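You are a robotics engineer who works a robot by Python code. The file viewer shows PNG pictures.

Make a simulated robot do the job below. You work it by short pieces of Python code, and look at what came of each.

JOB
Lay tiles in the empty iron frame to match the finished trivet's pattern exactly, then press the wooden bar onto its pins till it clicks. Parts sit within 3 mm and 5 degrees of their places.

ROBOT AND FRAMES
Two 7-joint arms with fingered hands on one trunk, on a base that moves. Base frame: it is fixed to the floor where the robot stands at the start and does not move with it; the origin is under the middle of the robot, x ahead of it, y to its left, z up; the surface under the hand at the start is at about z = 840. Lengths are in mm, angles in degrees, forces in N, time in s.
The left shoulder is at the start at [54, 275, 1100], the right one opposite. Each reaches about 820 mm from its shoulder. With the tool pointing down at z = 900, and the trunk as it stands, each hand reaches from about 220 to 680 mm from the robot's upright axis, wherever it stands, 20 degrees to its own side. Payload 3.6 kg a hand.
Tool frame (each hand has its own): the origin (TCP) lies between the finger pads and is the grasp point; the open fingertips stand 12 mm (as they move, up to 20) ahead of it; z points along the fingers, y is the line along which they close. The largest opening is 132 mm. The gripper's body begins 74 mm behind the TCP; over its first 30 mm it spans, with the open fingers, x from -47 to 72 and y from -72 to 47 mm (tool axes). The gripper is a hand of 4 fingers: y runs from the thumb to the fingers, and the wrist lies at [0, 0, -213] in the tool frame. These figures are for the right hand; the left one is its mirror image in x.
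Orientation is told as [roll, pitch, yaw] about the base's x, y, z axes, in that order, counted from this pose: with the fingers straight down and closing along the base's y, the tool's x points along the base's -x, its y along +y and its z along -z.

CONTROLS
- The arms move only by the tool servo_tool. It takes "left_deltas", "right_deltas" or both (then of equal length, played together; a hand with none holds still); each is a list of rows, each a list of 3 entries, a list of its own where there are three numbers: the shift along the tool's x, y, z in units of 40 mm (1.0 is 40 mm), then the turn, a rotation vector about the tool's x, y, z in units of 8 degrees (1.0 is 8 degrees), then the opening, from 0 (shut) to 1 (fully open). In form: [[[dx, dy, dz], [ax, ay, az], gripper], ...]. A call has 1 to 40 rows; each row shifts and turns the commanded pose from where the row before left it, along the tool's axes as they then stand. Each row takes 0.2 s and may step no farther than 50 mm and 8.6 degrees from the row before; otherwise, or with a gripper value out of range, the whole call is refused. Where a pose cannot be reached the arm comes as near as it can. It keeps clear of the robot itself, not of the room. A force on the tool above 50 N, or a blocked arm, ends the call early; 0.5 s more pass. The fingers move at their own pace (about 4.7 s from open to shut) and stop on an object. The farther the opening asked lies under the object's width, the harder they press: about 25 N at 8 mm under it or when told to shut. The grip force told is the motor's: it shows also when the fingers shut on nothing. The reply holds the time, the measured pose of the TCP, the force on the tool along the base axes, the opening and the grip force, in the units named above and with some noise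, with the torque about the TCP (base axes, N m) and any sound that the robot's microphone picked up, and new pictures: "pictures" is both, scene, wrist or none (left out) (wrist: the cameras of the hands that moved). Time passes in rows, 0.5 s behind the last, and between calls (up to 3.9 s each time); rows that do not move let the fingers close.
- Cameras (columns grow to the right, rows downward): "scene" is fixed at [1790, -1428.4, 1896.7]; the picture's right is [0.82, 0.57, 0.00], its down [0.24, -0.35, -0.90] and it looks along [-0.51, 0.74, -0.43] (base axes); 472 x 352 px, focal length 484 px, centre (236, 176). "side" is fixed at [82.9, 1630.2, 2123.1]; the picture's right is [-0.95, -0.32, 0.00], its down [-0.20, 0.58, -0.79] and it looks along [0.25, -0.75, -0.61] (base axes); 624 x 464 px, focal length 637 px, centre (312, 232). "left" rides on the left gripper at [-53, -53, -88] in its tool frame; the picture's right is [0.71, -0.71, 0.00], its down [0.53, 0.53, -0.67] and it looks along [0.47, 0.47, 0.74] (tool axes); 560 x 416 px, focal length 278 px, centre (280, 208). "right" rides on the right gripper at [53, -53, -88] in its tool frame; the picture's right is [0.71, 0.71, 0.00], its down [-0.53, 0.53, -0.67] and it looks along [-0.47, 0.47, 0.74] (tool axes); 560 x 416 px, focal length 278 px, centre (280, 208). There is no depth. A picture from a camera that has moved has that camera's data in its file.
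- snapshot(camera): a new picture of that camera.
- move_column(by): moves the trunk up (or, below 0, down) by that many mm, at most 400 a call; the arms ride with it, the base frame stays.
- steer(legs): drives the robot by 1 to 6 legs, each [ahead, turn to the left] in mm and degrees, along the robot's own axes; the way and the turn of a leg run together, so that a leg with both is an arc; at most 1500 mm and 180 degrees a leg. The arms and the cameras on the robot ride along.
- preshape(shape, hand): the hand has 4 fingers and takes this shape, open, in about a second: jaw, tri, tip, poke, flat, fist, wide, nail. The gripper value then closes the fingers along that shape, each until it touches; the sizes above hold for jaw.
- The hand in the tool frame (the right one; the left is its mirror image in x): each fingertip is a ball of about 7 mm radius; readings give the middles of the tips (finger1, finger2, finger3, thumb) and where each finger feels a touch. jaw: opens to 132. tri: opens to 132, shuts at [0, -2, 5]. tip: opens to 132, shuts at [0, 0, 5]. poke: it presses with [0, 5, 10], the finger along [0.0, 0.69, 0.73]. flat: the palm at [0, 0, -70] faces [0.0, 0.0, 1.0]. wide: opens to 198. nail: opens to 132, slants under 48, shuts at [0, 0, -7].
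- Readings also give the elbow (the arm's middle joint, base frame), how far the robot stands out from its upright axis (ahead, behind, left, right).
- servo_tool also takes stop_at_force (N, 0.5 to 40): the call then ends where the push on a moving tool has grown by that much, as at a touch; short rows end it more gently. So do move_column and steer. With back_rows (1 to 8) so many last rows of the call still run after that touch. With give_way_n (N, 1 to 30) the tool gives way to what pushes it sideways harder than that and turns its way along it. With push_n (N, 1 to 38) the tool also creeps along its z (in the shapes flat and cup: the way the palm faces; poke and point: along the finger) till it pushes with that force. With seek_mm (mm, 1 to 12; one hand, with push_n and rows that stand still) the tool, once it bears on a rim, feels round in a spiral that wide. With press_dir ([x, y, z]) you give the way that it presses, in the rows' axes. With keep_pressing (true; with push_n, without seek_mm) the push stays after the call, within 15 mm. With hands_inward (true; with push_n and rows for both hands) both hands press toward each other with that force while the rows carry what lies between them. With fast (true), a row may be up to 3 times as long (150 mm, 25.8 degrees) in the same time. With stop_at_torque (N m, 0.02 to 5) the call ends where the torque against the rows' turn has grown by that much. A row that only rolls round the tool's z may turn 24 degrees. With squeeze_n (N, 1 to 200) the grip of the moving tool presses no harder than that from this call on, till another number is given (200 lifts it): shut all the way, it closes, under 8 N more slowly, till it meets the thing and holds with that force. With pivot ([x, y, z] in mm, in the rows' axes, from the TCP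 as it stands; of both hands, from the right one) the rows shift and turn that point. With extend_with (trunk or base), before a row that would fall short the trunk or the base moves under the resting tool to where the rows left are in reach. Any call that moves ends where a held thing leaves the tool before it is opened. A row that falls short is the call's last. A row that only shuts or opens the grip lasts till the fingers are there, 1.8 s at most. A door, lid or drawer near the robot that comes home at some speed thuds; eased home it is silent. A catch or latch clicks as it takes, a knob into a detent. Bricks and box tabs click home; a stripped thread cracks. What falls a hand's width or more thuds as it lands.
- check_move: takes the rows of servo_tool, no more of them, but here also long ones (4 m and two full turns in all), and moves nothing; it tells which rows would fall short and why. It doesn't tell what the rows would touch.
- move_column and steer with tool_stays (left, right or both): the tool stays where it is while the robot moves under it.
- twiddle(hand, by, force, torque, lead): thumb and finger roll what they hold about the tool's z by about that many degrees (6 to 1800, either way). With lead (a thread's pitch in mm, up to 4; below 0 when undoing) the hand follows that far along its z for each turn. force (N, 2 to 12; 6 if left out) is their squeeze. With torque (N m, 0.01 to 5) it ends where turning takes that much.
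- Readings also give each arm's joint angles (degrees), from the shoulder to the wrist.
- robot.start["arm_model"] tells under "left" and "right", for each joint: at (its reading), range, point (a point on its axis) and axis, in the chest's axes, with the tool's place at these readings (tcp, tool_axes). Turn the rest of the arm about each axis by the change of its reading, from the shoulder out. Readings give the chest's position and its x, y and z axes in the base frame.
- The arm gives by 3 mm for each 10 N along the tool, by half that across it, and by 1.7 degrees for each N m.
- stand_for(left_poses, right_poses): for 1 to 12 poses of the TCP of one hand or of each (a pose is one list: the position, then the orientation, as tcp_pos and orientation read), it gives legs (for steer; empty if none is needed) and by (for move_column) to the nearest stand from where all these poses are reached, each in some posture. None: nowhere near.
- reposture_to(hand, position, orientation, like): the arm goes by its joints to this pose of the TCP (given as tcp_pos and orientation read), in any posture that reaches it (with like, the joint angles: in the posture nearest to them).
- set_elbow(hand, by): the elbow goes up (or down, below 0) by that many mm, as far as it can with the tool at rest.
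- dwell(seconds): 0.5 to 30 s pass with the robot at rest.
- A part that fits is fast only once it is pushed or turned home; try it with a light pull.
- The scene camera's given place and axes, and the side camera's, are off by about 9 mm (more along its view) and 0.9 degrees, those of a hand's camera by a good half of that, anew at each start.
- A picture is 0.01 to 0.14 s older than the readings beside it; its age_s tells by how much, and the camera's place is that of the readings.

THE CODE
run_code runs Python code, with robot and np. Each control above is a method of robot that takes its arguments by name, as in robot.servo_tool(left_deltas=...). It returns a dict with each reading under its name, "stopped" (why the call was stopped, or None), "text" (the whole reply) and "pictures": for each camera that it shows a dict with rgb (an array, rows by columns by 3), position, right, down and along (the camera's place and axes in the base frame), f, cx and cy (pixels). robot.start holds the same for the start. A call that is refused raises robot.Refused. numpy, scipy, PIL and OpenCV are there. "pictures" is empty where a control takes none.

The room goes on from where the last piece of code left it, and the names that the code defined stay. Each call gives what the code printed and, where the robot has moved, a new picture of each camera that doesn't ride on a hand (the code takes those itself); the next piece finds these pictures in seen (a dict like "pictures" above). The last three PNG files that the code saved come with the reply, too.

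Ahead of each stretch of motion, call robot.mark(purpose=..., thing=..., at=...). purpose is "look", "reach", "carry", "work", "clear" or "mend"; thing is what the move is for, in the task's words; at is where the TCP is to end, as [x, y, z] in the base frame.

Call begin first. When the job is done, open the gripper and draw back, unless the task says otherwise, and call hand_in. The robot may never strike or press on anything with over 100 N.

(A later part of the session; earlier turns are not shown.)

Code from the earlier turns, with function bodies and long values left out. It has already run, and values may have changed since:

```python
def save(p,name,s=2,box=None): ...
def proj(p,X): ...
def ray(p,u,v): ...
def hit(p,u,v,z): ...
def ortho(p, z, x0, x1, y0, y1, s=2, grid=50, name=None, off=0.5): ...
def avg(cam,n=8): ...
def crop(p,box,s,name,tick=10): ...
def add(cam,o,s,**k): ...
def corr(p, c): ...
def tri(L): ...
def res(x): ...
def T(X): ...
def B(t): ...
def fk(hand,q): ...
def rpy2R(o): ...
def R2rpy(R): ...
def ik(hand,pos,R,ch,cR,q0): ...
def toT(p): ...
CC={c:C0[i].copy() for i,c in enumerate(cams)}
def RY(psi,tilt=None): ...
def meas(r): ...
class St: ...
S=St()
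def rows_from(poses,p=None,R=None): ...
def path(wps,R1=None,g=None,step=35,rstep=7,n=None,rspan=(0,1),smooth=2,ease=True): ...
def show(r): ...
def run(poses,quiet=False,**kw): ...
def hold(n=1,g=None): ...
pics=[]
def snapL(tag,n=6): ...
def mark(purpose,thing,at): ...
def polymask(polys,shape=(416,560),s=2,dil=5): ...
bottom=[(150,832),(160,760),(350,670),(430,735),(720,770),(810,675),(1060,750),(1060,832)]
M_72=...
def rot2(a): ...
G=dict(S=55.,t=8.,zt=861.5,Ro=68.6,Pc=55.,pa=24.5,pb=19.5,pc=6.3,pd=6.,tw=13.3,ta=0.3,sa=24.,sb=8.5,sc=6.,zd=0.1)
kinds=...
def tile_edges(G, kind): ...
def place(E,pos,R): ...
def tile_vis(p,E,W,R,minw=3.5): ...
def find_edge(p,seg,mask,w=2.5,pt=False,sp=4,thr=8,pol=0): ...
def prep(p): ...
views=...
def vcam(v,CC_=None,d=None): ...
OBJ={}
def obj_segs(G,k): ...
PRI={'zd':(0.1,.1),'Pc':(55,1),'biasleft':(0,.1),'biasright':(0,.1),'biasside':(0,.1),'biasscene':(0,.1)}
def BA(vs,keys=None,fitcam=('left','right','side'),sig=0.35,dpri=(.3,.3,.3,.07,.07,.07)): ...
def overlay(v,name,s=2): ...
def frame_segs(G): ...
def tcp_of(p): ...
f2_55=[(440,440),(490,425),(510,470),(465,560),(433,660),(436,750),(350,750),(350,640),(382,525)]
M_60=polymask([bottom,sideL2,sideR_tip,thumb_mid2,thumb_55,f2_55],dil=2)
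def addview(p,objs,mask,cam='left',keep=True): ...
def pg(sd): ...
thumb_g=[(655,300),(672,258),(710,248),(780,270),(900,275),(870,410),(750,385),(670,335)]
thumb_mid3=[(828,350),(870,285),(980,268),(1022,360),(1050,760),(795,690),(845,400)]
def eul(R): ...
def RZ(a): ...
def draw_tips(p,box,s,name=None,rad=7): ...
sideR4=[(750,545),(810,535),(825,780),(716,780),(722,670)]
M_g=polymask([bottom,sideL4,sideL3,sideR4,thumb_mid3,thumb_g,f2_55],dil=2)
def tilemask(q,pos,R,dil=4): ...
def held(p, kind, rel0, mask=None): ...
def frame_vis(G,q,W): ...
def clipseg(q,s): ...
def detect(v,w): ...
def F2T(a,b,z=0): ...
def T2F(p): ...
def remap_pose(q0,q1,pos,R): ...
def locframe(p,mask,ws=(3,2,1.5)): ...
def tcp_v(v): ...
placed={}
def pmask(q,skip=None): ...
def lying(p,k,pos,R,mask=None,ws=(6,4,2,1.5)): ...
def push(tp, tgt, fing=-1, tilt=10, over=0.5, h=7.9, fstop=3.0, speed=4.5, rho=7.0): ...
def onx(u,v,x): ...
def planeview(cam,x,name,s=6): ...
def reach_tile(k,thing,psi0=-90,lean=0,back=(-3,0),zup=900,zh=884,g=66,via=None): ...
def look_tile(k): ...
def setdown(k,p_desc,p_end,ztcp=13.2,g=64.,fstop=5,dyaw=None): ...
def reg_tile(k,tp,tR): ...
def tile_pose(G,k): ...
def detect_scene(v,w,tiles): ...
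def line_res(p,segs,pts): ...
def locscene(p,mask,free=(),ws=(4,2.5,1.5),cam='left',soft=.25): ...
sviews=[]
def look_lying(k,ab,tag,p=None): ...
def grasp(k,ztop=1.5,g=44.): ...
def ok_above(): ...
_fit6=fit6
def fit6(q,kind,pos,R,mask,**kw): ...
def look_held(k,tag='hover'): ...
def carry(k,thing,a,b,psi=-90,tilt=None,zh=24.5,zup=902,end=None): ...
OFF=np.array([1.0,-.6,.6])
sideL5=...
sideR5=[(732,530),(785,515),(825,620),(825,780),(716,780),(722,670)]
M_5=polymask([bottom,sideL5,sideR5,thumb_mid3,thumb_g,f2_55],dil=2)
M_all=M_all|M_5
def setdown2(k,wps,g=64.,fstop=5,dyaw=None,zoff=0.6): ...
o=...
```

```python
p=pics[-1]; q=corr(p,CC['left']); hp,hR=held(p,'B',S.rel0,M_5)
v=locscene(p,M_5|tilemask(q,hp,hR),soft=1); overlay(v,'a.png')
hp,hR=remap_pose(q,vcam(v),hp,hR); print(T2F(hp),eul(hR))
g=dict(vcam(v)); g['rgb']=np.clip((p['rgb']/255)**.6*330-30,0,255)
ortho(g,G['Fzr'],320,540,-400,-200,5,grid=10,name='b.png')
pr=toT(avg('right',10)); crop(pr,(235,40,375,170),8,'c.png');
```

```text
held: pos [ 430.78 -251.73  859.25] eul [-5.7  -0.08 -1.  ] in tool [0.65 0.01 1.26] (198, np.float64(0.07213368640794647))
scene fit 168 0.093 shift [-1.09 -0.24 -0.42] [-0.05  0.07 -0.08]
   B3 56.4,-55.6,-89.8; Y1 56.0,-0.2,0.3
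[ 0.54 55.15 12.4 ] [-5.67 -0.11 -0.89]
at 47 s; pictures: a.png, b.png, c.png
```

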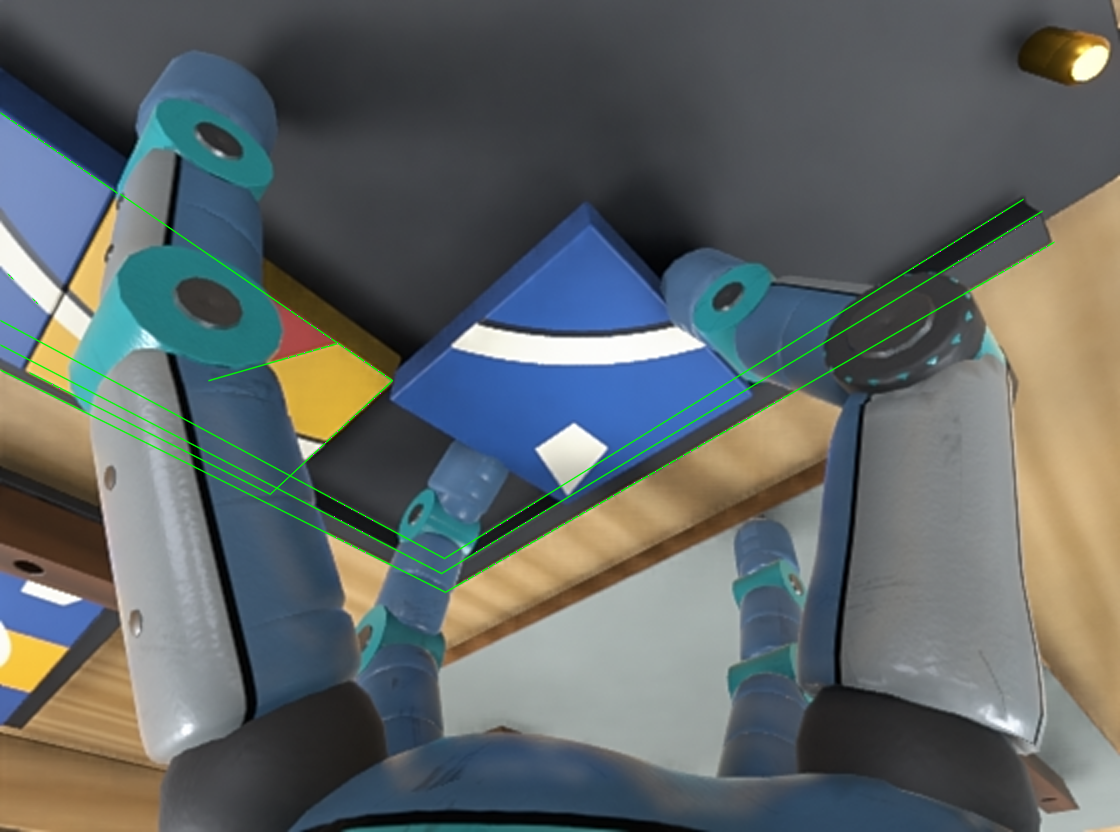

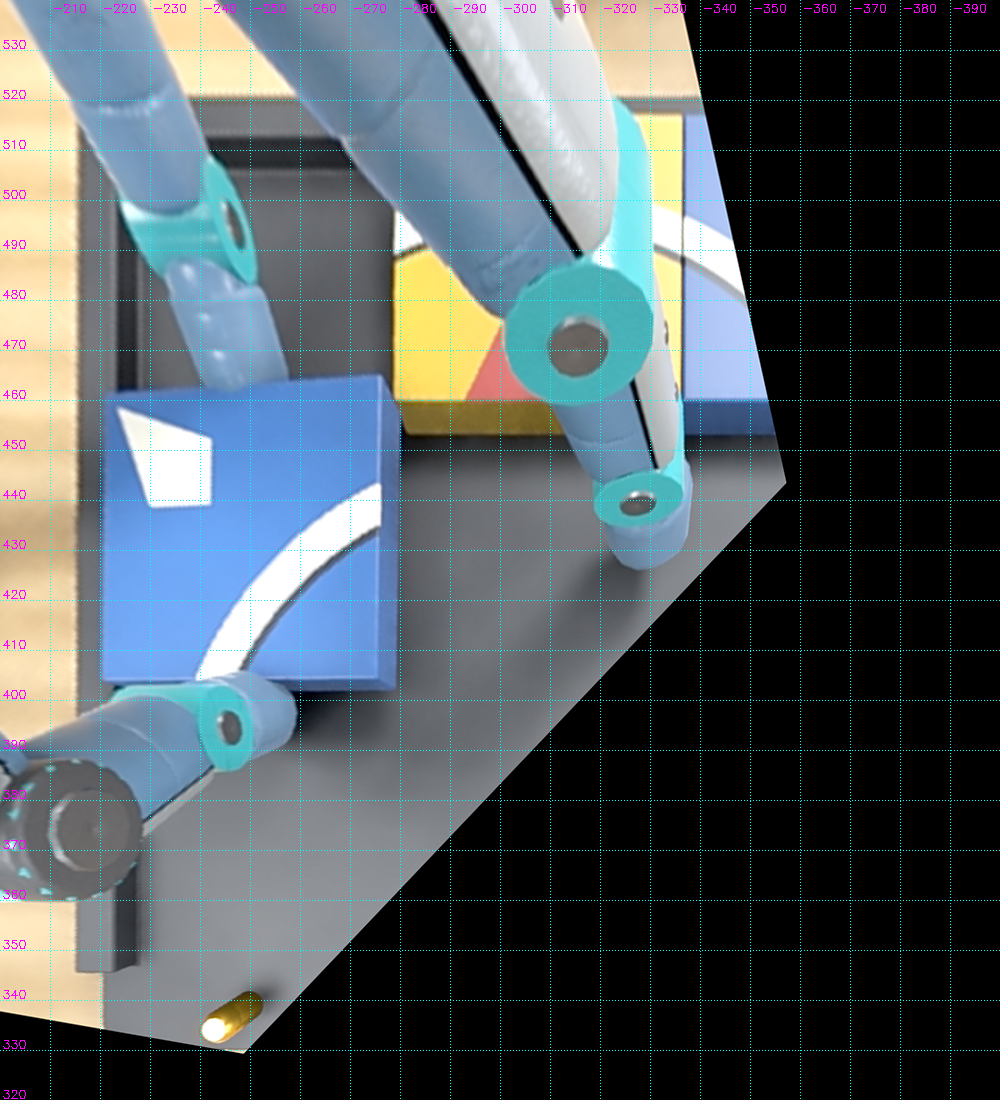

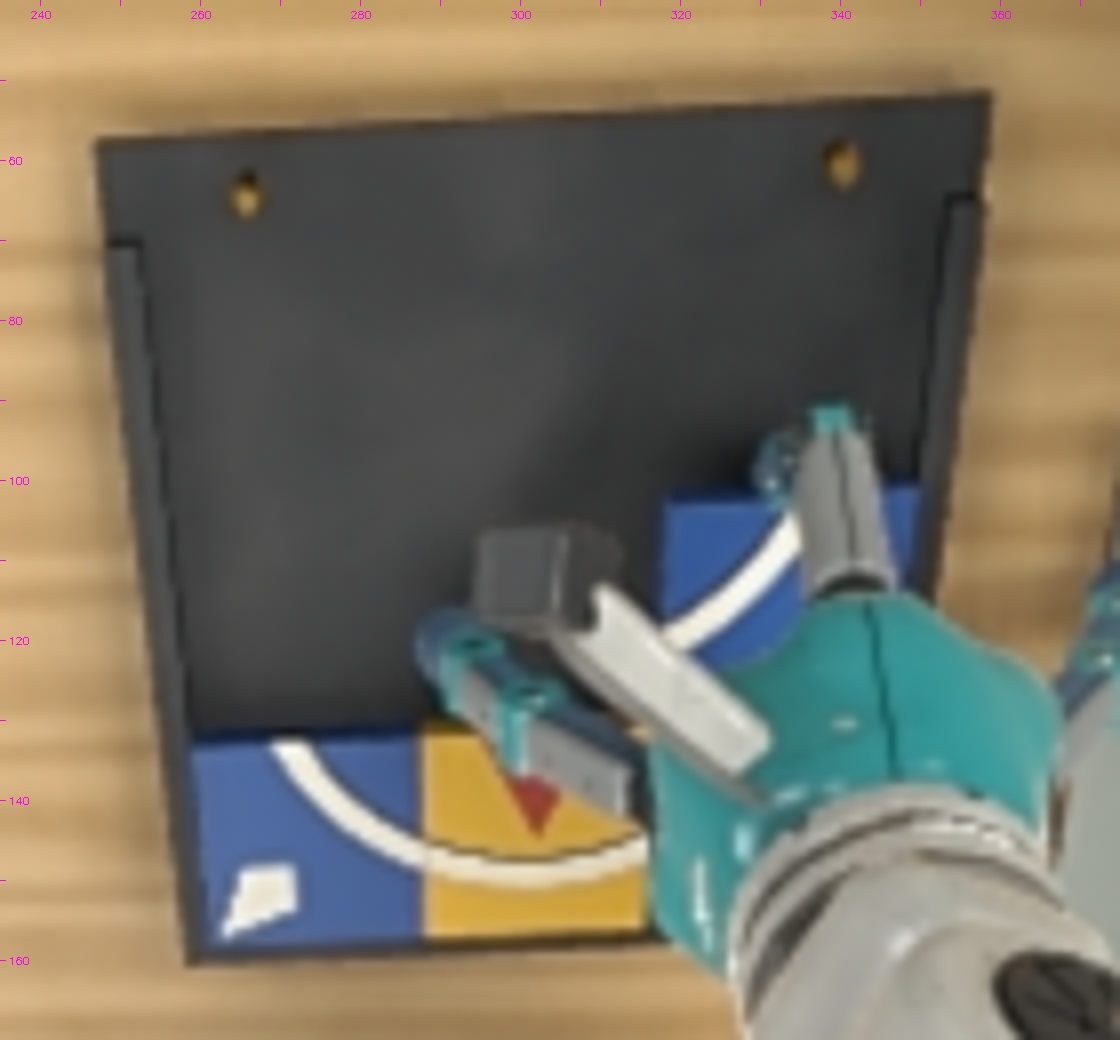

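```python
G['Fl']=G['Fw']; G['Fr']=8.
def frame_segs(G):
    w,zr,zf,e,l=G['Fw'],G['Fzr'],G['Fzf'],G['Fw']-1,G['Fw']; o=w+G['Fr']; m=l+G['Fr']
    E=[((m,-o,zr),(m,o,zr)),((m,o,zr),(-e,o,zr)),((-e,-o,zr),(m,-o,zr)),
       ((l,-w,zr),(l,w,zr)),((l,w,zr),(-e,w,zr)),((-e,-w,zr),(l,-w,zr)),
       ((l,-w,zf),(l,w,zf)),((l,w,zf),(-e,w,zf)),((-e,-w,zf),(l,-w,zf))]
    return place(E,np.array([G['Fu'],G['Fv'],0]),RZ(G['Fa']))
OBJ['frame']=(frame_segs,frame_vis)
byt={p['tag']:p for p in pics}
def tmp(n,kind,a,b,ang): x=F2T(a,b); G[n+'u'],G[n+'v'],G[n+'a']=x[0],x[1],ang; kinds[n]=(kind,0)
tmp('Pt1','B',35.6,-55.9,-90.1); tmp('Pt2','Y',21.7,.4,.2); tmp('Pt3','B',56.1,-55.9,-90.1)
gv=[]
def mk(tag,tiles,mask,heldk=None):
    p=byt[tag]; q=corr(prep(p),CC['left'])
    if heldk: mask=mask|tilemask(q,*held(p,*heldk,mask))
    v=addview(p,[],mask,keep=False); v['tiles']=tiles
    for w in (4,2.5): detect_scene(v,w,tiles); BA([v],keys=[],fitcam=(),dpri=(.8,.8,.8,.07,.07,.07))
    gv.append(v)
mk('hoverB3',[],M_g,('B',0)); mk('relB3',['Pt1'],M_g|M_60); mk('pushB3',['Pt3'],M_60|M_72); mk('relY1',['Pt3','Pt2'],M_60|M_72); mk('pushY1',['PB3','PY1'],M_60|M_72)
mk('hoverB1',['PB3','PY1'],M_5,('B',90)); mk('stoppedB1',['PB3','PY1'],M_5,('B',90))
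use=[x for x in views[:-1] if x['cam']!='side']
for k in list(PRI):
    if k[0]=='P' and k!='Pc': del PRI[k]
PRI['Ft']=(8.4,.1); PRI['Fzf']=(846.5,.1)
keys=[k for k in G if k not in('Fl','Fo','Fn','Fe','biasscene','biasside')]
for w in (2,1.5):
    for x in use: detect(x,w)
    for x in gv: detect_scene(x,w,x['tiles'])
    sd,sdc=BA(use+gv,keys=keys,fitcam=('left','right'),dpri=(.6,.6,.6,.07,.07,.07))
for x in use+gv: print(x['cam'],len(x['e']),round(np.median(abs(x['e'])),3),x['d'])
pg(sd); print(CC['left'],CC['right'])
for n in ['Pt1','Pt3','PB3','Pt2','PY1']: print(n,T2F(tile_pose(G,n)[0]),G[n+'a']-G['Fa'])
for k in placed: placed[k]=tile_pose(G,'P'+k)
for v in gv[-2:]:
    p=v['p']; q=corr(p,CC['left']); hp,hR=held(p,'B',90,M_5); hp,hR=remap_pose(q,vcam(v),hp,hR); print(T2F(hp),eul(hR),T2F(tcp_v(v)[0]))
```

```text
held: pos [ 462.82 -359.03  869.29] eul [  0.54  -1.   -90.17] in tool [ 0.89 -0.24 -0.28] (168, np.float64(0.06406894275618774))
held: pos [ 426.53 -252.18  869.63] eul [-4.84 -0.28 -0.19] in tool [0.6  0.89 0.97] (200, np.float64(0.08417035334965771))
held: pos [ 430.78 -251.73  859.25] eul [-5.7  -0.08 -1.  ] in tool [0.65 0.01 1.26] (198, np.float64(0.07213368640794647))
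left 116 0.055 [ 0.07 -0.04  0.1  -0.01  0.02 -0.03]
left 196 0.069 [ 0.04  0.12 -0.03  0.01 -0.    0.03]
left 411 0.063 [ 0.04 -0.33 -0.51  0.01  0.01  0.05]
right 153 0.061 [-0.6   0.12 -0.05 -0.04 -0.01 -0.02]
right 132 0.088 [ 0.68 -0.07  0.05  0.02  0.02  0.02]
left 341 0.103 [-0.27  0.39  0.68  0.06  0.02 -0.01]
left 207 0.056 [-0.15  0.78 -0.21 -0.02 -0.   -0.  ]
left 297 0.06 [-0.27 -0.09 -0.11  0.09 -0.02 -0.02]
left 259 0.057 [-0.16  0.34 -0.7  -0.01 -0.   -0.04]
left 360 0.08 [ 0.06 -0.16  1.85  0.04 -0.01  0.03]
left 360 0.101 [-0.42  0.63 -0.16  0.01 -0.   -0.07]
left 126 0.106 [ 0.52 -1.17 -0.39 -0.07 -0.01  0.04]
left 168 0.077 [ 0.47 -0.46 -0.53 -0.1  -0.    0.  ]
S=54.89(0.07) t=8.43(0.04) zt=862.48(0.43) Ro=68.72(0.18) Pc=55.12(0.14) pa=24.51(0.09) pb=17.48(0.06) pc=5.51(0.07) pd=5.50(0.07) tw=13.98(0.05) ta=1.33(0.11) sa=23.48(0.56) sb=9.00(0.10) sc=6.92(0.28) zd=0.29(0.02) Y1u=715.74(0.91) Y1v=-99.77(0.98) Y1a=-2.95(0.86) B2u=715.61(0.90) B2v=10.68(0.99) B2a=-2.59(0.46) Gu=715.45(0.94) Gv=121.08(1.04) Ga=3.05(0.45) B4u=719.99(1.02) B4v=229.76(1.12) B4a=3.17(0.28) B1u=620.45(0.80) B1v=-99.80(0.84) B1a=2.39(0.24) Y2u=620.26(0.80) Y2v=10.49(0.87) Y2a=2.00(0.19) redu=620.12(0.86) redv=120.65(0.92) reda=4.07(0.17) Ku=620.07(0.96) Kv=231.11(1.01) Ka=1.09(0.43) B3u=524.97(0.74) B3v=10.49(0.77) B3a=2.05(0.11) Y3u=524.85(0.81) Y3v=120.66(0.82) Y3a=-3.95(0.16) Y4u=524.80(0.91) Y4v=230.97(0.92) Y4a=-2.91(0.42) biasleft=-0.14(0.02) biasright=-0.15(0.03) Fu=429.33(0.69) Fv=-306.57(0.70) Fa=-0.05(0.09) Fw=83.61(0.11) Fzr=851.84(0.11) Fzf=846.50(0.10) Ft=8.31(0.07) PB3u=485.25(0.73) PB3v=-362.17(0.76) PB3a=-90.30(0.12) PY1u=485.28(0.71) PY1v=-306.93(0.74) PY1a=0.32(0.13) Fr=7.86(0.03) Pt1u=464.85(0.72) Pt1v=-362.07(0.74) Pt1a=-90.02(0.12) Pt2u=450.97(0.69) Pt2v=-305.95(0.72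) Pt2a=0.23(0.12) Pt3u=485.36(0.72) Pt3v=-362.09(0.75) Pt3a=-90.04(0.11)
[-2.47  0.27 -0.11  0.01 -0.07 -0.38] [ 2.47  1.4  -0.31 -0.48  0.2  -0.08]
Pt1 [ 35.57 -55.46   8.31] -89.96426685356086
Pt3 [ 56.08 -55.47   8.31] -89.9910925288691
PB3 [ 55.97 -55.55   8.31] -90.24989633210377
Pt2 [21.64  0.64  8.31] 0.2782285551014235
PY1 [55.95 -0.31  8.31] 0.37143818708523824
held: pos [ 426.56 -251.67  868.37] eul [-4.86 -0.32 -0.09] in tool [1.11 0.93 2.23] (201, np.float64(0.08017926687621185))
[-3.88 54.5  21.47] [-4.79 -0.36 -0.12] [-4.79 53.37 23.71]
held: pos [ 430.82 -251.22  857.97] eul [-5.73 -0.14 -0.91] in tool [1.16 0.06 2.54] (198, np.float64(0.0675583972181716))
[ 0.73 55.3  11.69] [-5.65 -0.21 -0.91] [ 0.7  54.14 14.23]
at 47 s; pictures: none, as the robot has not moved
```

```python
dz=T2F(tcp_v(gv[1])[0])[2]-11.64; print('dz',dz)
for c in ('left','right'): CC[c]=CC[c]+np.r_[0,.668*dz,-.744*dz,0,0,0]
for k in ('zt','Fzr','Fzf'): G[k]+=dz
PRI['Fzf']=(G['Fzf'],.1); ZOFF=0.6+dz; OFF[2]=ZOFF
print('cmd',T2F(S.p),'tcp',T2F(tcp_v(gv[-1])[0]))
a=tcp_v(gv[-1])[0]; S.p=a-np.array([.5,0,ZOFF])
R=RZ(0.8)@S.R; p0=S.p.copy()
r=run([(p0+[-1.2,.6,-.5],R,S.g),(p0+[-1.2,1.7,-.8],R,S.g),(p0+[-1.2,1.7,-.8],R,S.g)],stop_at_force=5); print(r['left_fingertips'])
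def look_held(k,tag='hover',mask=None):
    p=snapL(tag+k); save(p,'l.png'); q=corr(prep(p),CC['left'])
    if mask is None: mask=(M_5|polymask([sideR4])) if S.r['left_fingertips'][0][0]>-76 else M_all
    hp,hR=held(p,kinds[k][0],S.rel0,mask); v=locscene(p,mask|tilemask(q,hp,hR),soft=.15); hp,hR=remap_pose(q,vcam(v),hp,hR); sviews.append(v)
    a,R=tcp_v(v); S.off=a-S.p; e=eul(hR); e=eul(hR@RZ(-90*np.round(e[2]/90)))
    S.mid=hp-hR[:,2]*4.2; S.yaw=e[2]-G['Fa']; S.v=v
    print(k,'top F',T2F(hp),'mid F',T2F(S.mid),'eul',e,'tcpF',T2F(a),'off',S.off)
    return hp,hR
o=look_held('B1','wall')
```

```text
dz 0.6962758438253189
cmd [-0.24 54.29 13.71] tcp [ 0.7  54.14 13.54]
t 48.5 tcp [ 430.36 -251.41  860.1 ] rpy [ -0.1  -0.1 -87.9] | cmd [ 428.38 -250.74  858.63] [  0.     0.   -87.94] F [-0.2   0.53 -0.3 ] gap 63.2 grip 0.1 stop None
   tips [0.3, 38.1, 4.6] [0.2, -39.4, 5.0] q [74.3, 38.8, -75.8, 91.5, -99.2, 81.8, -62.5] {"left joints allow a turn about the tool's z of": [110.0, -250.0]}
[[-89.2, -0.5, -4.0], [0.3, 38.1, 4.6], [87.9, 0.0, -2.3], [0.2, -39.4, 5.0]]
held: pos [ 429.77 -251.25  855.24] eul [-0.24 -0.14  0.23] in tool [0.38 0.17 4.22] (174, np.float64(0.0696766216344798))
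scene fit 109 0.056 shift [-0.01  0.18  0.51] [-0.05  0.05 -0.11]
   B3 56.0,-55.5,-90.2; Y1 55.9,-0.3,0.3
B1 top F [ 0.37 55.63  8.62] mid F [ 0.38 55.61  4.42] eul [-0.23 -0.21  0.34] tcpF [ 0.21 55.25 12.84] off [ 1.22 -0.59  1.41]
at 49 s; pictures: scene, side, l.png
```

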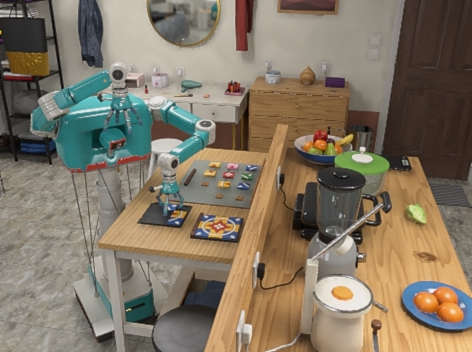

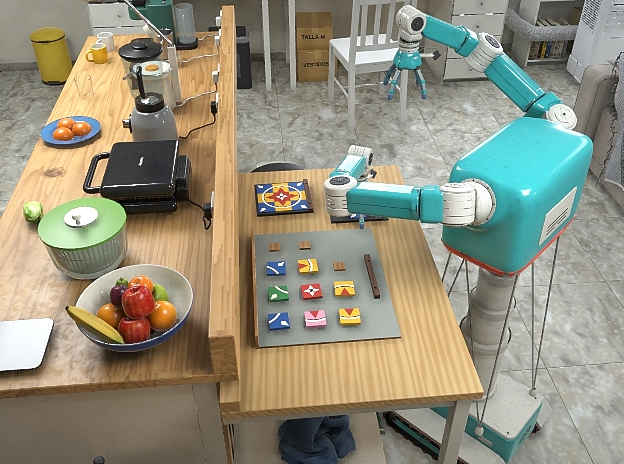

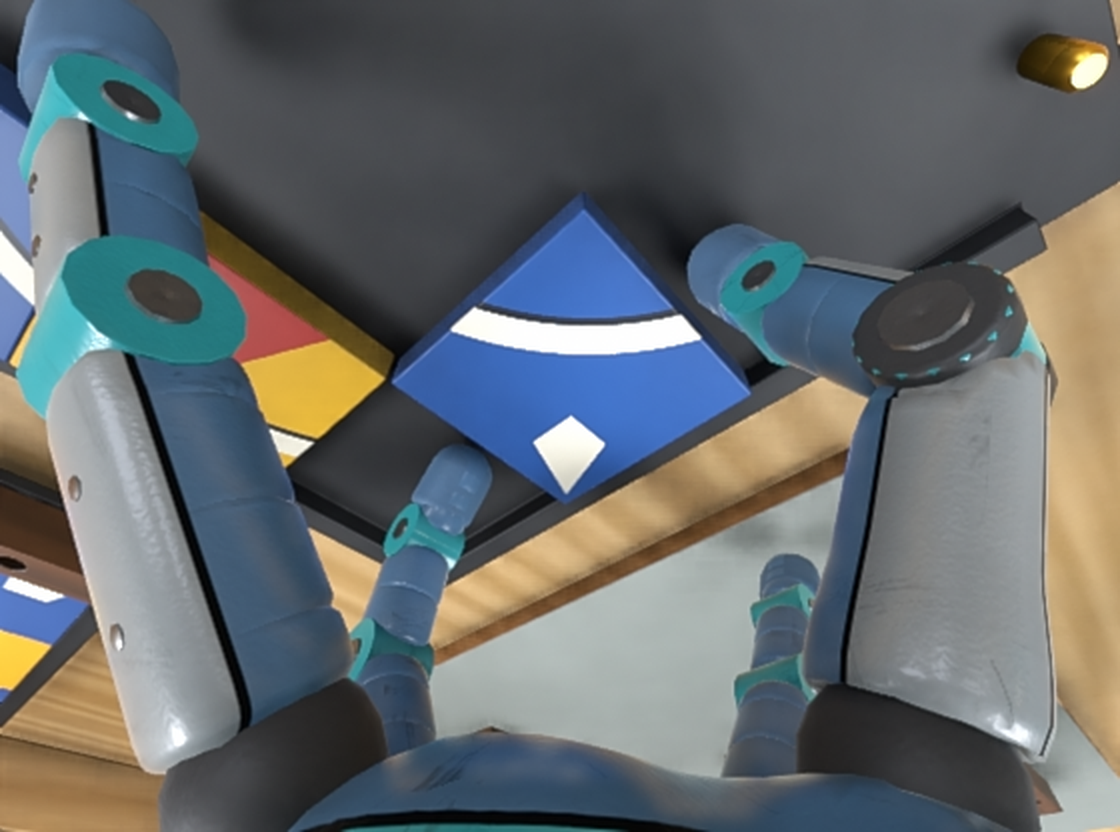

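```python
def run(poses,quiet=False,**kw):
    g0=S.g
    r=robot.servo_tool(left_deltas=rows_from(poses),**kw); i=-1
    if r['stopped']:
        import re; m=re.search(r'row (\d+)',r['stopped']); i=int(m.group(1))-1 if m else -1
    S.r=r; S.p,S.R,S.g=poses[i][0].copy(),poses[i][1].copy(),poses[i][2]
    if not quiet: show(r)
    S.log.append((S.p.copy(),S.R.copy(),r))
    return r
tp,tR=look_lying('B1',(0.4,55.6),'rel',pics[-1])
S.off=np.array([1.2,-0.2,ZOFF])
mark('work','blue corner tile',F2T(60,55.5,866))
r=push(tp,F2T(56.1,55.5),over=0.3,rho=6.5)
tp,tR=look_lying('B1',(56,55.5) if not r['stopped'] else (T2F(meas(r)[0])[0]-4.5,55.5),'push')
```

```text
B1 free fit F [ 0.38 55.32  8.05] [-0.25 -0.15  0.23] (173, np.float64(0.06790101819713724))
scene fit 217 0.07 shift [0.1  0.24 0.41] [-0.06  0.06 -0.1 ]
   B3 56.0,-55.5,-90.2; Y1 55.9,-0.3,0.3; B1 0.7,55.8,0.5
tcpF [ 0.31 55.33 12.75] off [ 1.32 -0.51  1.31]
t 52.3 tcp [ 488.61 -250.61  867.4 ] rpy [ 10.   -0.3 -87.9] | cmd [ 488.17 -250.79  865.49] [ 10.     0.   -87.94] F [-1.29 -0.19 -0.6 ] gap 64.0 grip 0.1 stop None
   tips [0.3, 38.1, 4.6] [-0.1, -39.8, 4.8] q [77.1, 40.8, -79.2, 89.1, -105.0, 83.0, -64.6] {'left_touch': [None, None, None, [-0.2, -34.5, 5.6]], "left joints allow a turn about the tool's z of": [110.0, -260.0]}
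B1 free fit F [57.02 53.76  9.05] [0.11 0.46 0.02] (169, np.float64(0.09691477608350976))
scene fit 283 0.069 shift [-1.02  0.55 -0.39] [-0.04  0.06 -0.05]
   B3 56.0,-55.5,-90.2; Y1 56.0,-0.2,-0.1; B1 56.2,54.8,0.1
tcpF [60.31 56.18 20.  ] off [1.52 0.33 1.7 ]
at 52 s; pictures: scene, side, l.png
```

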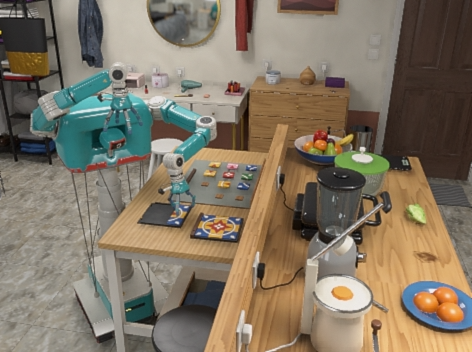

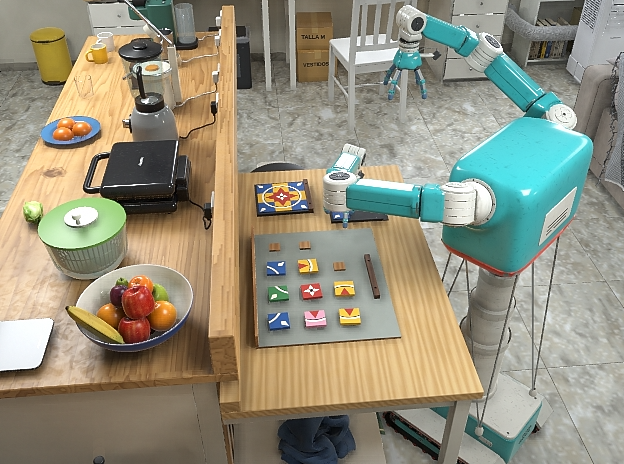

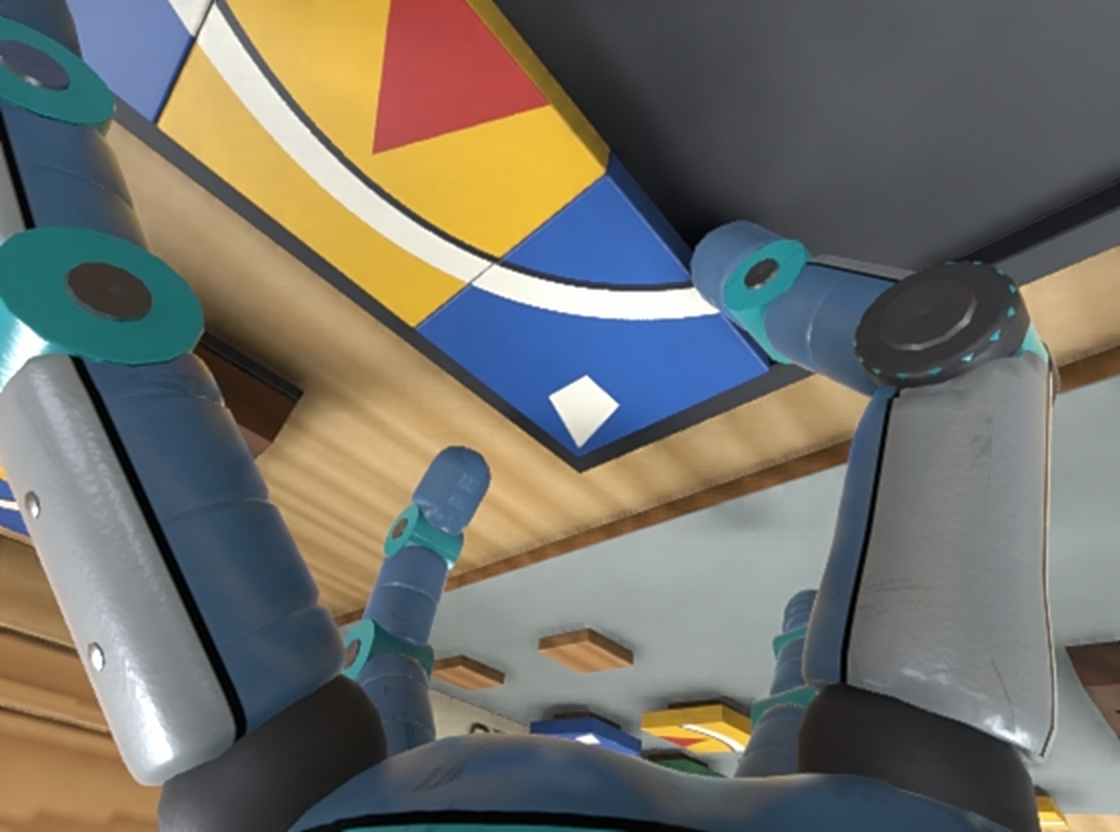

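```python
def reach_tile(k,thing,psi0=-90,lean=0,back=(-3,0),zup=900,zh=884,g=66,via=None):
    tp,_=tile_pose(G,k); R=RY(psi0+G[k+'a'],RZ(G[k+'a']+psi0+90)@np.array([lean,0,0.]))
    mark('reach',thing,tp+[0,0,2])
    e=np.array([tp[0]-1,tp[1]-.3,zh]); a=S.p+[back[0],back[1],0]; a[2]=max(zup,a[2])
    ps=path(([a] if S.p[2]<zup-5 else [])+([via] if via is not None else [])+[[e[0],e[1],zup+8],e],R,g=g,step=40,rspan=(.06,.95)); ps+=[ps[-1]]
    c=robot.check_move(left_deltas=rows_from(ps))['text']
    if 'every row' not in c: print(c); return None
    r=run(ps); return look_tile(k)
def ok_above(o): return o and o[3]<.15 and np.abs(S.rel[:2]).max()<5 and abs(S.rel[2]+21.5)<3.5 and abs(S.dyaw)<3
o=reach_tile('Y3','yellow edge tile',lean=4.5)
if ok_above(o): o=grasp('Y3',ztop=2)
```

```text
t 55.6 tcp [526.17 120.83 885.6 ] rpy [  0.4   4.4 -93.7] | cmd [523.85 120.36 884.  ] [  0.     4.5  -93.95] F [ 0.79 -0.68  0.2 ] gap 64.9 grip 0.1 stop None
   tips [-0.5, 38.5, 4.6] [0.3, -38.9, 5.4] q [53.6, 108.3, -78.4, 134.6, -95.8, 63.4, -93.9] {"left joints allow a turn about the tool's z of": [70.0, -260.0]}
Y3 [523.66 117.79 864.04] [-0.14  0.21 -2.8 ] (198, np.float64(0.0704020455075963)) tcp [525.01 120.86 885.6 ] [  0.31   4.39 -93.77] tile-tcp [ -1.35  -3.07 -21.56]
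dyaw 0.9633252510884631
t 58.1 tcp [523.3  117.62 866.1 ] rpy [  0.4   4.4 -93.2] | cmd [522.47 116.9  864.44] [  0.     4.5  -92.99] F [0.13 0.05 1.1 ] gap 51.3 grip 10.4 stop None
   tips [0.1, 32.0, 5.5] [-0.1, -31.3, 4.8] q [51.7, 105.3, -79.4, 133.7, -99.3, 62.1, -90.9] {'left_mean force': [0.09, 0.0, -0.12], 'left_touch': [None, [0.1, 28.2, 4.0], None, [0.0, -27.8, 4.8]], 'right_mean force': [0.05, -0.06, -0.25], "left joints allow a turn about the tool's z of": [80.0, -260.0]}
[[-85.1, 0.2, 0.1], [0.1, 32.0, 5.5], [83.0, 0.4, 1.0], [-0.1, -31.3, 4.8]]
held: pos [524.07 117.37 864.2 ] eul [  0.13   0.74 -92.88] in tool [0.25 1.17 1.47] (212, np.float64(0.07394207670306453))
at 58 s; pictures: scene, side, l.png
```

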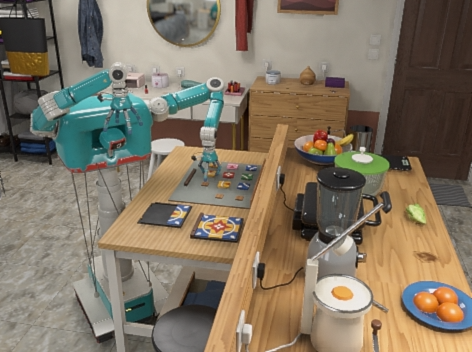

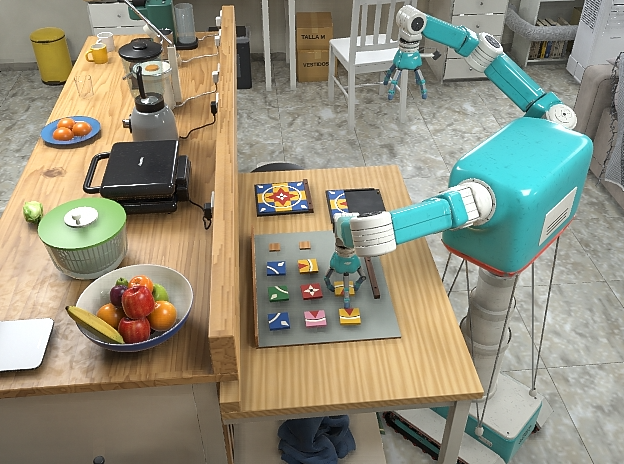

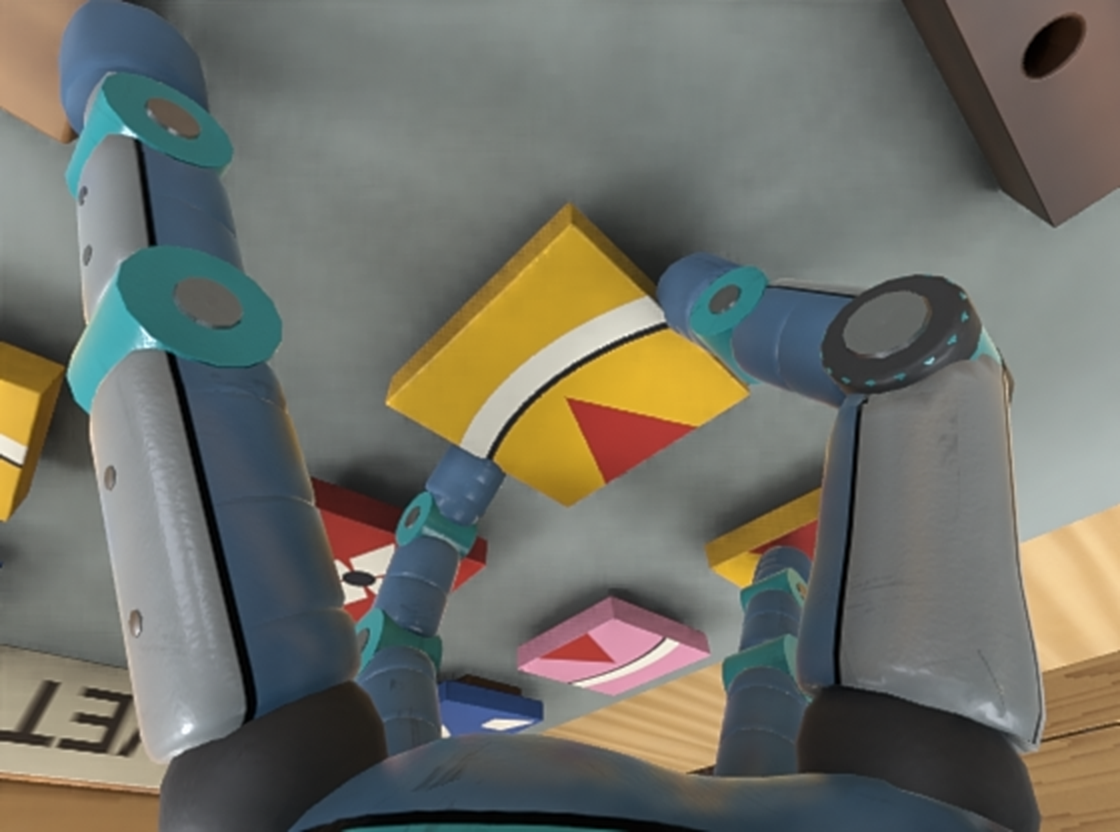

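```python
OFF=np.array([1.1,-.3,ZOFF+.1])
o=carry('Y3','yellow edge tile',-27,-53.7,psi=-90,tilt=[3,0,0],zh=23,end=(-26,-56))
```

```text
t 62.6 tcp [ 401.73 -360.01  870.5 ] rpy [  0.2   3.1 -90.5] | cmd [ 401.18 -359.95  868.8 ] [ -0.01   3.   -90.2 ] F [-0.13 -0.05 -0.9 ] gap 51.3 grip 9.9 stop None
   tips [0.1, 32.0, 5.5] [-0.1, -31.3, 4.8] q [83.6, 15.1, -77.5, 54.1, -93.7, 84.5, -77.6] {'left_touch': [None, [0.2, 28.2, 4.8], None, [-0.1, -27.6, 5.1]], "left joints allow a turn about the tool's z of": [90.0, -250.0]}
[[-75.0, 0.1, 4.7], [0.1, 32.0, 5.5], [84.2, 0.0, 1.2], [-0.1, -31.3, 4.8]]
held: pos [ 402.29 -360.8   868.88] eul [  0.07  -0.86 -90.23] in tool [0.1  1.03 1.06] (213, np.float64(0.11472150523603203))
scene fit 144 0.092 shift [ 1.18  0.66 -0.45] [ 0.02  0.11 -0.08]
   B3 56.0,-55.6,-90.2; Y1 56.0,-0.3,-0.1; B1 56.1,54.8,0.1
Y3 top F [-26.   -53.45  21.21] mid F [-26.   -53.51  17.01] eul [-0.86 -0.04 -0.09] tcpF [-27.04 -53.6   22.26] off [ 1.06 -0.2   0.65]
at 63 s; pictures: scene, side, l.png
```

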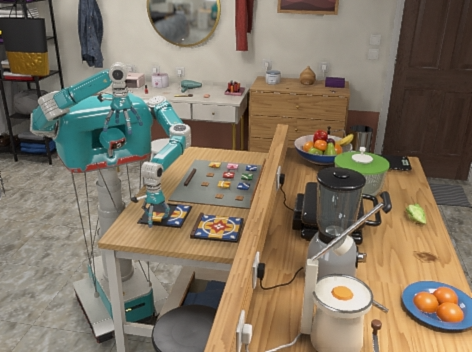

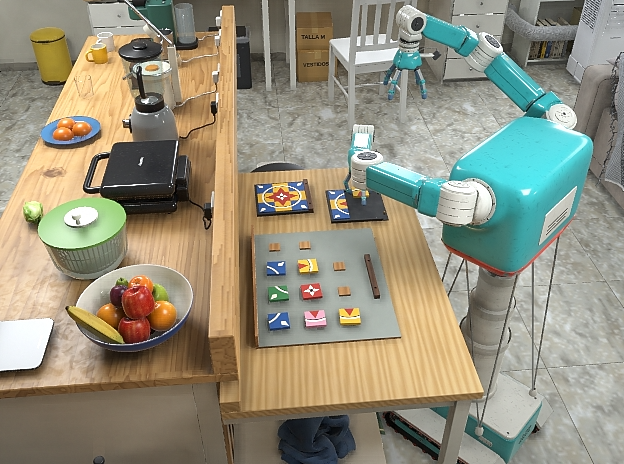

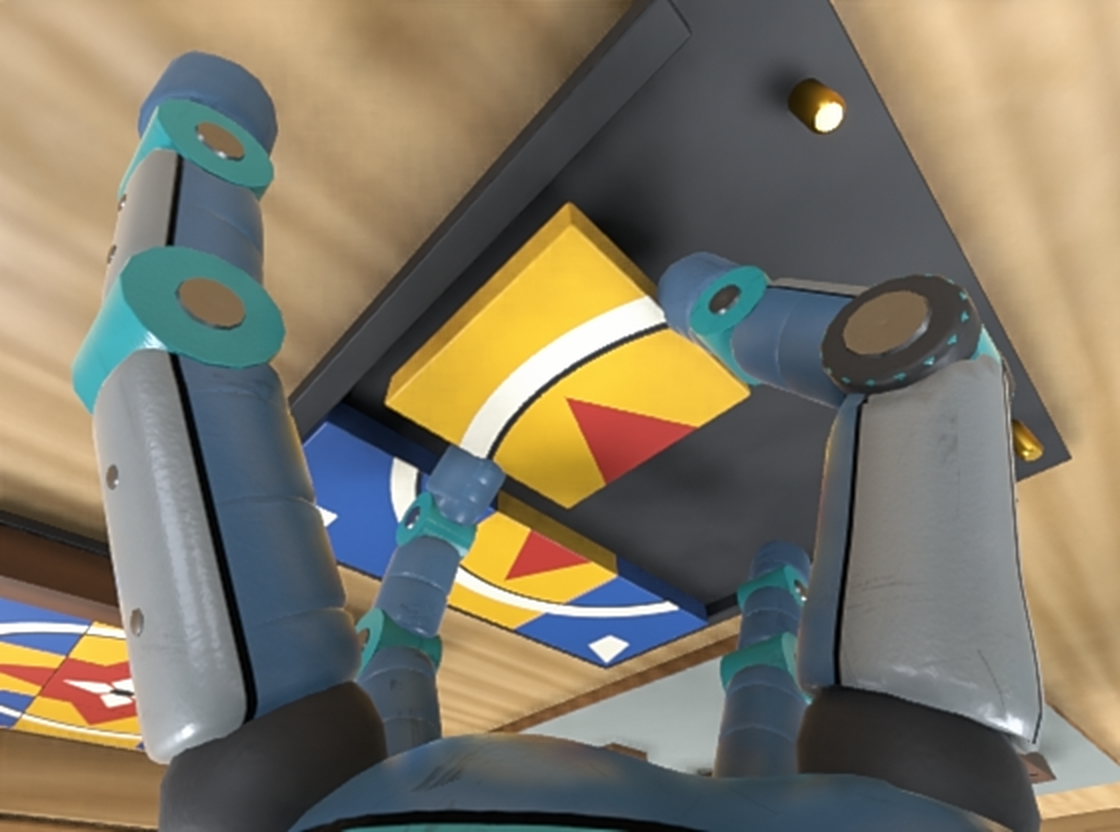

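```python
o=setdown2('Y3',[(-26,-54,18),(-26,-54,14.5),(-26,-54.2,12.9),(-26,-55.3,12.7),(-26,-56.5,12.7)],zoff=ZOFF)
if o is not None:
    f=T2F(o[0]); print(f)
    if abs(f[1]+56)<1.2:
        S.off=np.array([1.4,0.1,ZOFF+.2]); mark('work','yellow edge tile',F2T(5,-56,866))
        r=push(o[0],F2T(1.1,-56.4),over=0.3,rho=6.5)
        tp,tR=look_lying('Y3',(1,-56),'push')
```

```text
t 65.0 tcp [ 402.49 -362.22  859.6 ] rpy [  0.3   3.  -90. ] | cmd [ 401.18 -362.94  858.6 ] [ -0.01   3.   -90.17] F [-0.16 -0.36  0.5 ] gap 63.5 grip 0.0 stop None
   tips [-0.4, 39.2, 5.7] [0.0, -38.3, 4.8] q [83.0, 13.6, -77.9, 51.3, -94.0, 83.7, -78.4] {'left_mean force': [-0.49, 0.57, -0.04], 'right_mean force': [0.14, 0.04, -0.17], "left joints allow a turn about the tool's z of": [90.0, -250.0]}
[[-91.7, -0.3, -6.6], [-0.4, 39.2, 5.7], [93.3, 0.0, -7.0], [0.0, -38.3, 4.8]]
Y3 free fit F [-25.51 -56.26   9.01] [  0.1   -0.19 -90.22] (171, np.float64(0.0753404209514684))
scene fit 244 0.092 shift [ 0.43  0.52 -0.45] [0.08 0.09 0.05]
   B3 56.0,-55.6,-90.1; Y1 55.9,-0.5,-0.1; B1 56.1,54.9,0.0; Y3 -25.2,-55.6,-90.1
tcpF [-26.46 -56.77  12.46] off [ 1.64 -0.38  1.06]
[-25.23 -55.61   8.31]
t 67.4 tcp [ 433.16 -361.54  866.6 ] rpy [  9.9   0.  -90.2] | cmd [ 432.87 -363.09  865.29] [ 10.     0.   -90.17] F [-0.83 -0.39  1.1 ] gap 63.9 grip 0.0 stop None
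   tips [-0.4, 39.2, 5.7] [0.7, -38.8, 4.8] q [84.6, 16.9, -82.1, 58.1, -100.5, 81.3, -73.0] {'left_touch': [None, None, None, [-0.8, -40.2, 10.3]], "left joints allow a turn about the tool's z of": [100.0, -250.0]}
Y3 free fit F [  0.24 -55.24   8.61] [  0.15   0.03 -90.35] (184, np.float64(0.06850284204603956))
scene fit 228 0.071 shift [ 0.78 -0.31 -0.21] [0.07 0.09 0.03]
   B3 55.9,-55.9,-90.2; Y1 55.9,-0.6,-0.2; B1 56.1,54.8,-0.0; Y3 0.8,-55.5,-90.2
tcpF [  3.64 -56.5   18.58] off [0.04 0.01 0.48]
at 67 s; pictures: scene, side, l.png
```

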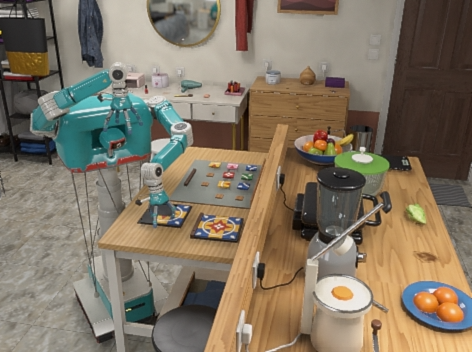

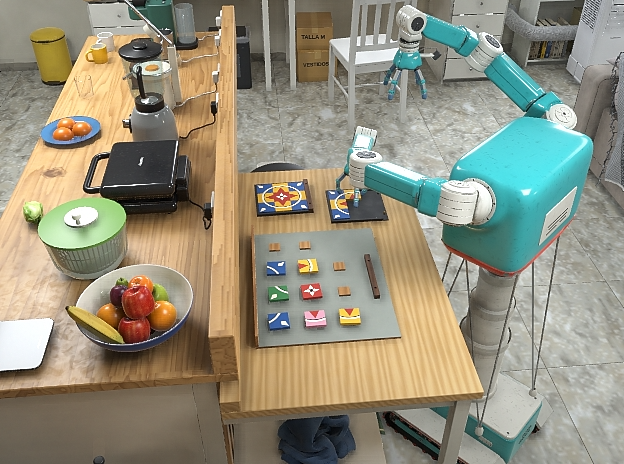

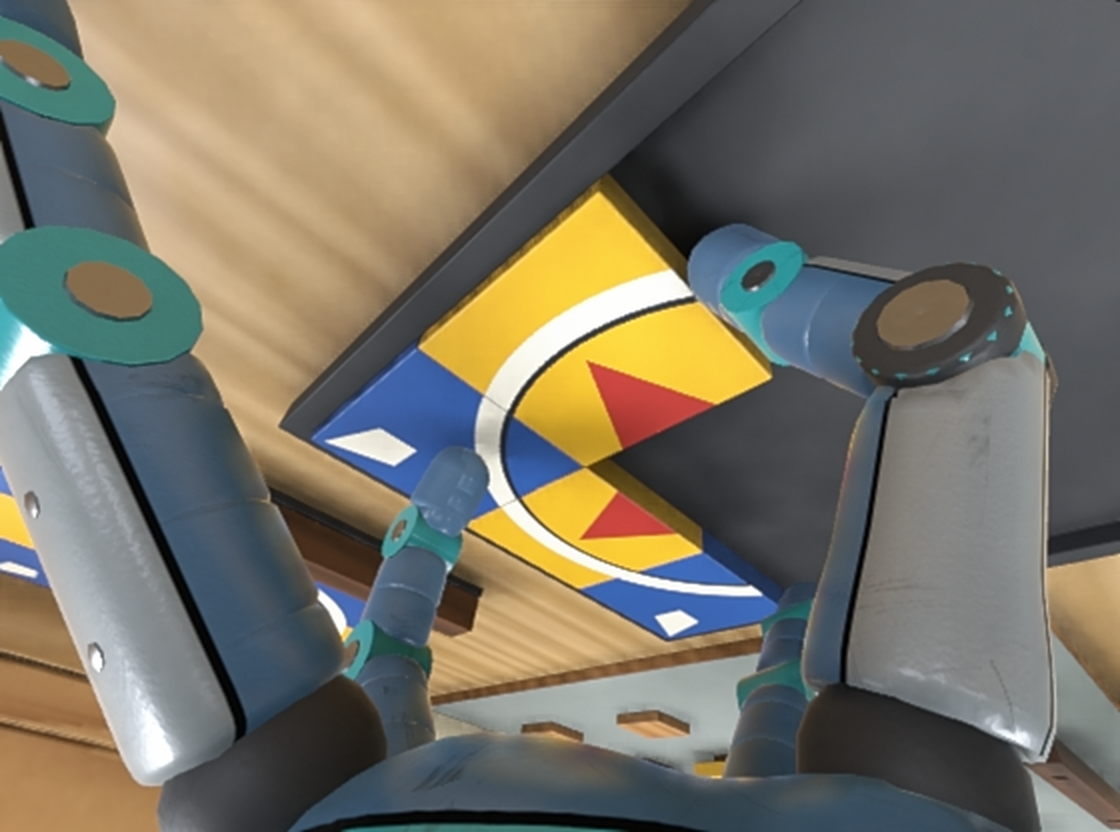

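```python
o=reach_tile('Y4','yellow edge tile',lean=0)
if ok_above(o):
    o=grasp('Y4',ztop=2)
    if S.r['left_grasp_force']>7 and 48<S.r['left_finger_gap']<55:
        o=carry('Y4','yellow edge tile',-36.5,53.2,psi=-90,zh=23.5,end=(-35.5,55.7))
```

```text
t 72.1 tcp [525.02 232.19 885.8 ] rpy [  0.3   0.  -92.9] | cmd [523.8  230.67 884.  ] [  0.     0.   -92.91] F [-0.17 -0.14  0.4 ] gap 66.5 grip 0.0 stop None
   tips [-0.4, 39.2, 5.7] [0.3, -39.7, 5.2] q [54.9, 128.7, -96.9, 134.3, -91.1, 45.2, -118.6] {"left joints allow a turn about the tool's z of": [50.0, -290.0]}
Y4 [523.16 230.39 862.9 ] [-0.27 -0.06 -2.97] (161, np.float64(0.06747192858168788)) tcp [524.2  231.44 884.57] [  0.28   0.01 -92.93] tile-tcp [ -1.04  -1.05 -21.67]
dyaw -0.03509518033808945
t 74.4 tcp [524.8  230.97 865.7 ] rpy [  0.3   0.  -92.9] | cmd [522.76 229.63 864.4 ] [  0.     0.   -92.94] F [-0.78 -0.52  0.6 ] gap 50.6 grip 10.2 stop None
   tips [0.4, 31.3, 4.7] [0.6, -32.4, 5.7] q [53.2, 125.6, -98.6, 133.4, -95.2, 42.3, -115.2] {'left_mean force': [0.18, 0.04, -0.11], 'left_touch': [None, [-0.3, 27.5, 5.0], None, [0.4, -27.4, 4.4]], 'right_mean force': [0.04, 0.01, 0.09], "left joints allow a turn about the tool's z of": [50.0, -280.0]}
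[[-85.6, -0.1, -1.6], [0.4, 31.3, 4.7], [85.6, 0.4, -0.8], [0.6, -32.4, 5.7]]
held: pos [525.75 230.24 863.98] eul [-0.1   0.1  87.03] in tool [-0.22  0.51  2.17] (226, np.float64(0.07350118963103662))
t 78.9 tcp [ 392.08 -253.39  869.4 ] rpy [  0.4  -0.  -90.3] | cmd [ 391.78 -253.04  869.3 ] [  0.    0.  -90.2] F [-0.01 -0.76 -0.1 ] gap 50.6 grip 10.5 stop None
   tips [0.4, 31.3, 4.7] [0.6, -32.4, 5.7] q [79.9, 37.3, -81.1, 95.7, -96.1, 79.4, -57.6] {'left_touch': [None, [-0.2, 26.2, 4.9], None, [0.3, -28.1, 4.2]], "left joints allow a turn about the tool's z of": [110.0, -230.0]}
[[-85.6, -0.1, -1.6], [0.4, 31.3, 4.7], [81.0, -0.2, 1.7], [0.6, -32.4, 5.7]]
held: pos [ 393.26 -252.78  867.23] eul [-0.23 -0.12 89.49] in tool [-0.3   0.5   2.08] (219, np.float64(0.09564062860244507))
scene fit 32 0.051 shift [0.13 0.15 0.11] [-0.    0.01 -0.01]
   B3 55.9,-55.9,-90.2; Y1 55.9,-0.6,-0.2; B1 56.1,54.7,-0.1; Y3 0.8,-55.5,-90.2
Y4 top F [-36.    53.92  20.14] mid F [-35.98  53.93  15.94] eul [ 0.12 -0.23 -0.5 ] tcpF [-36.51  54.23  22.22] off [1.09 0.73 0.11]
at 79 s; pictures: scene, side, l.png
```

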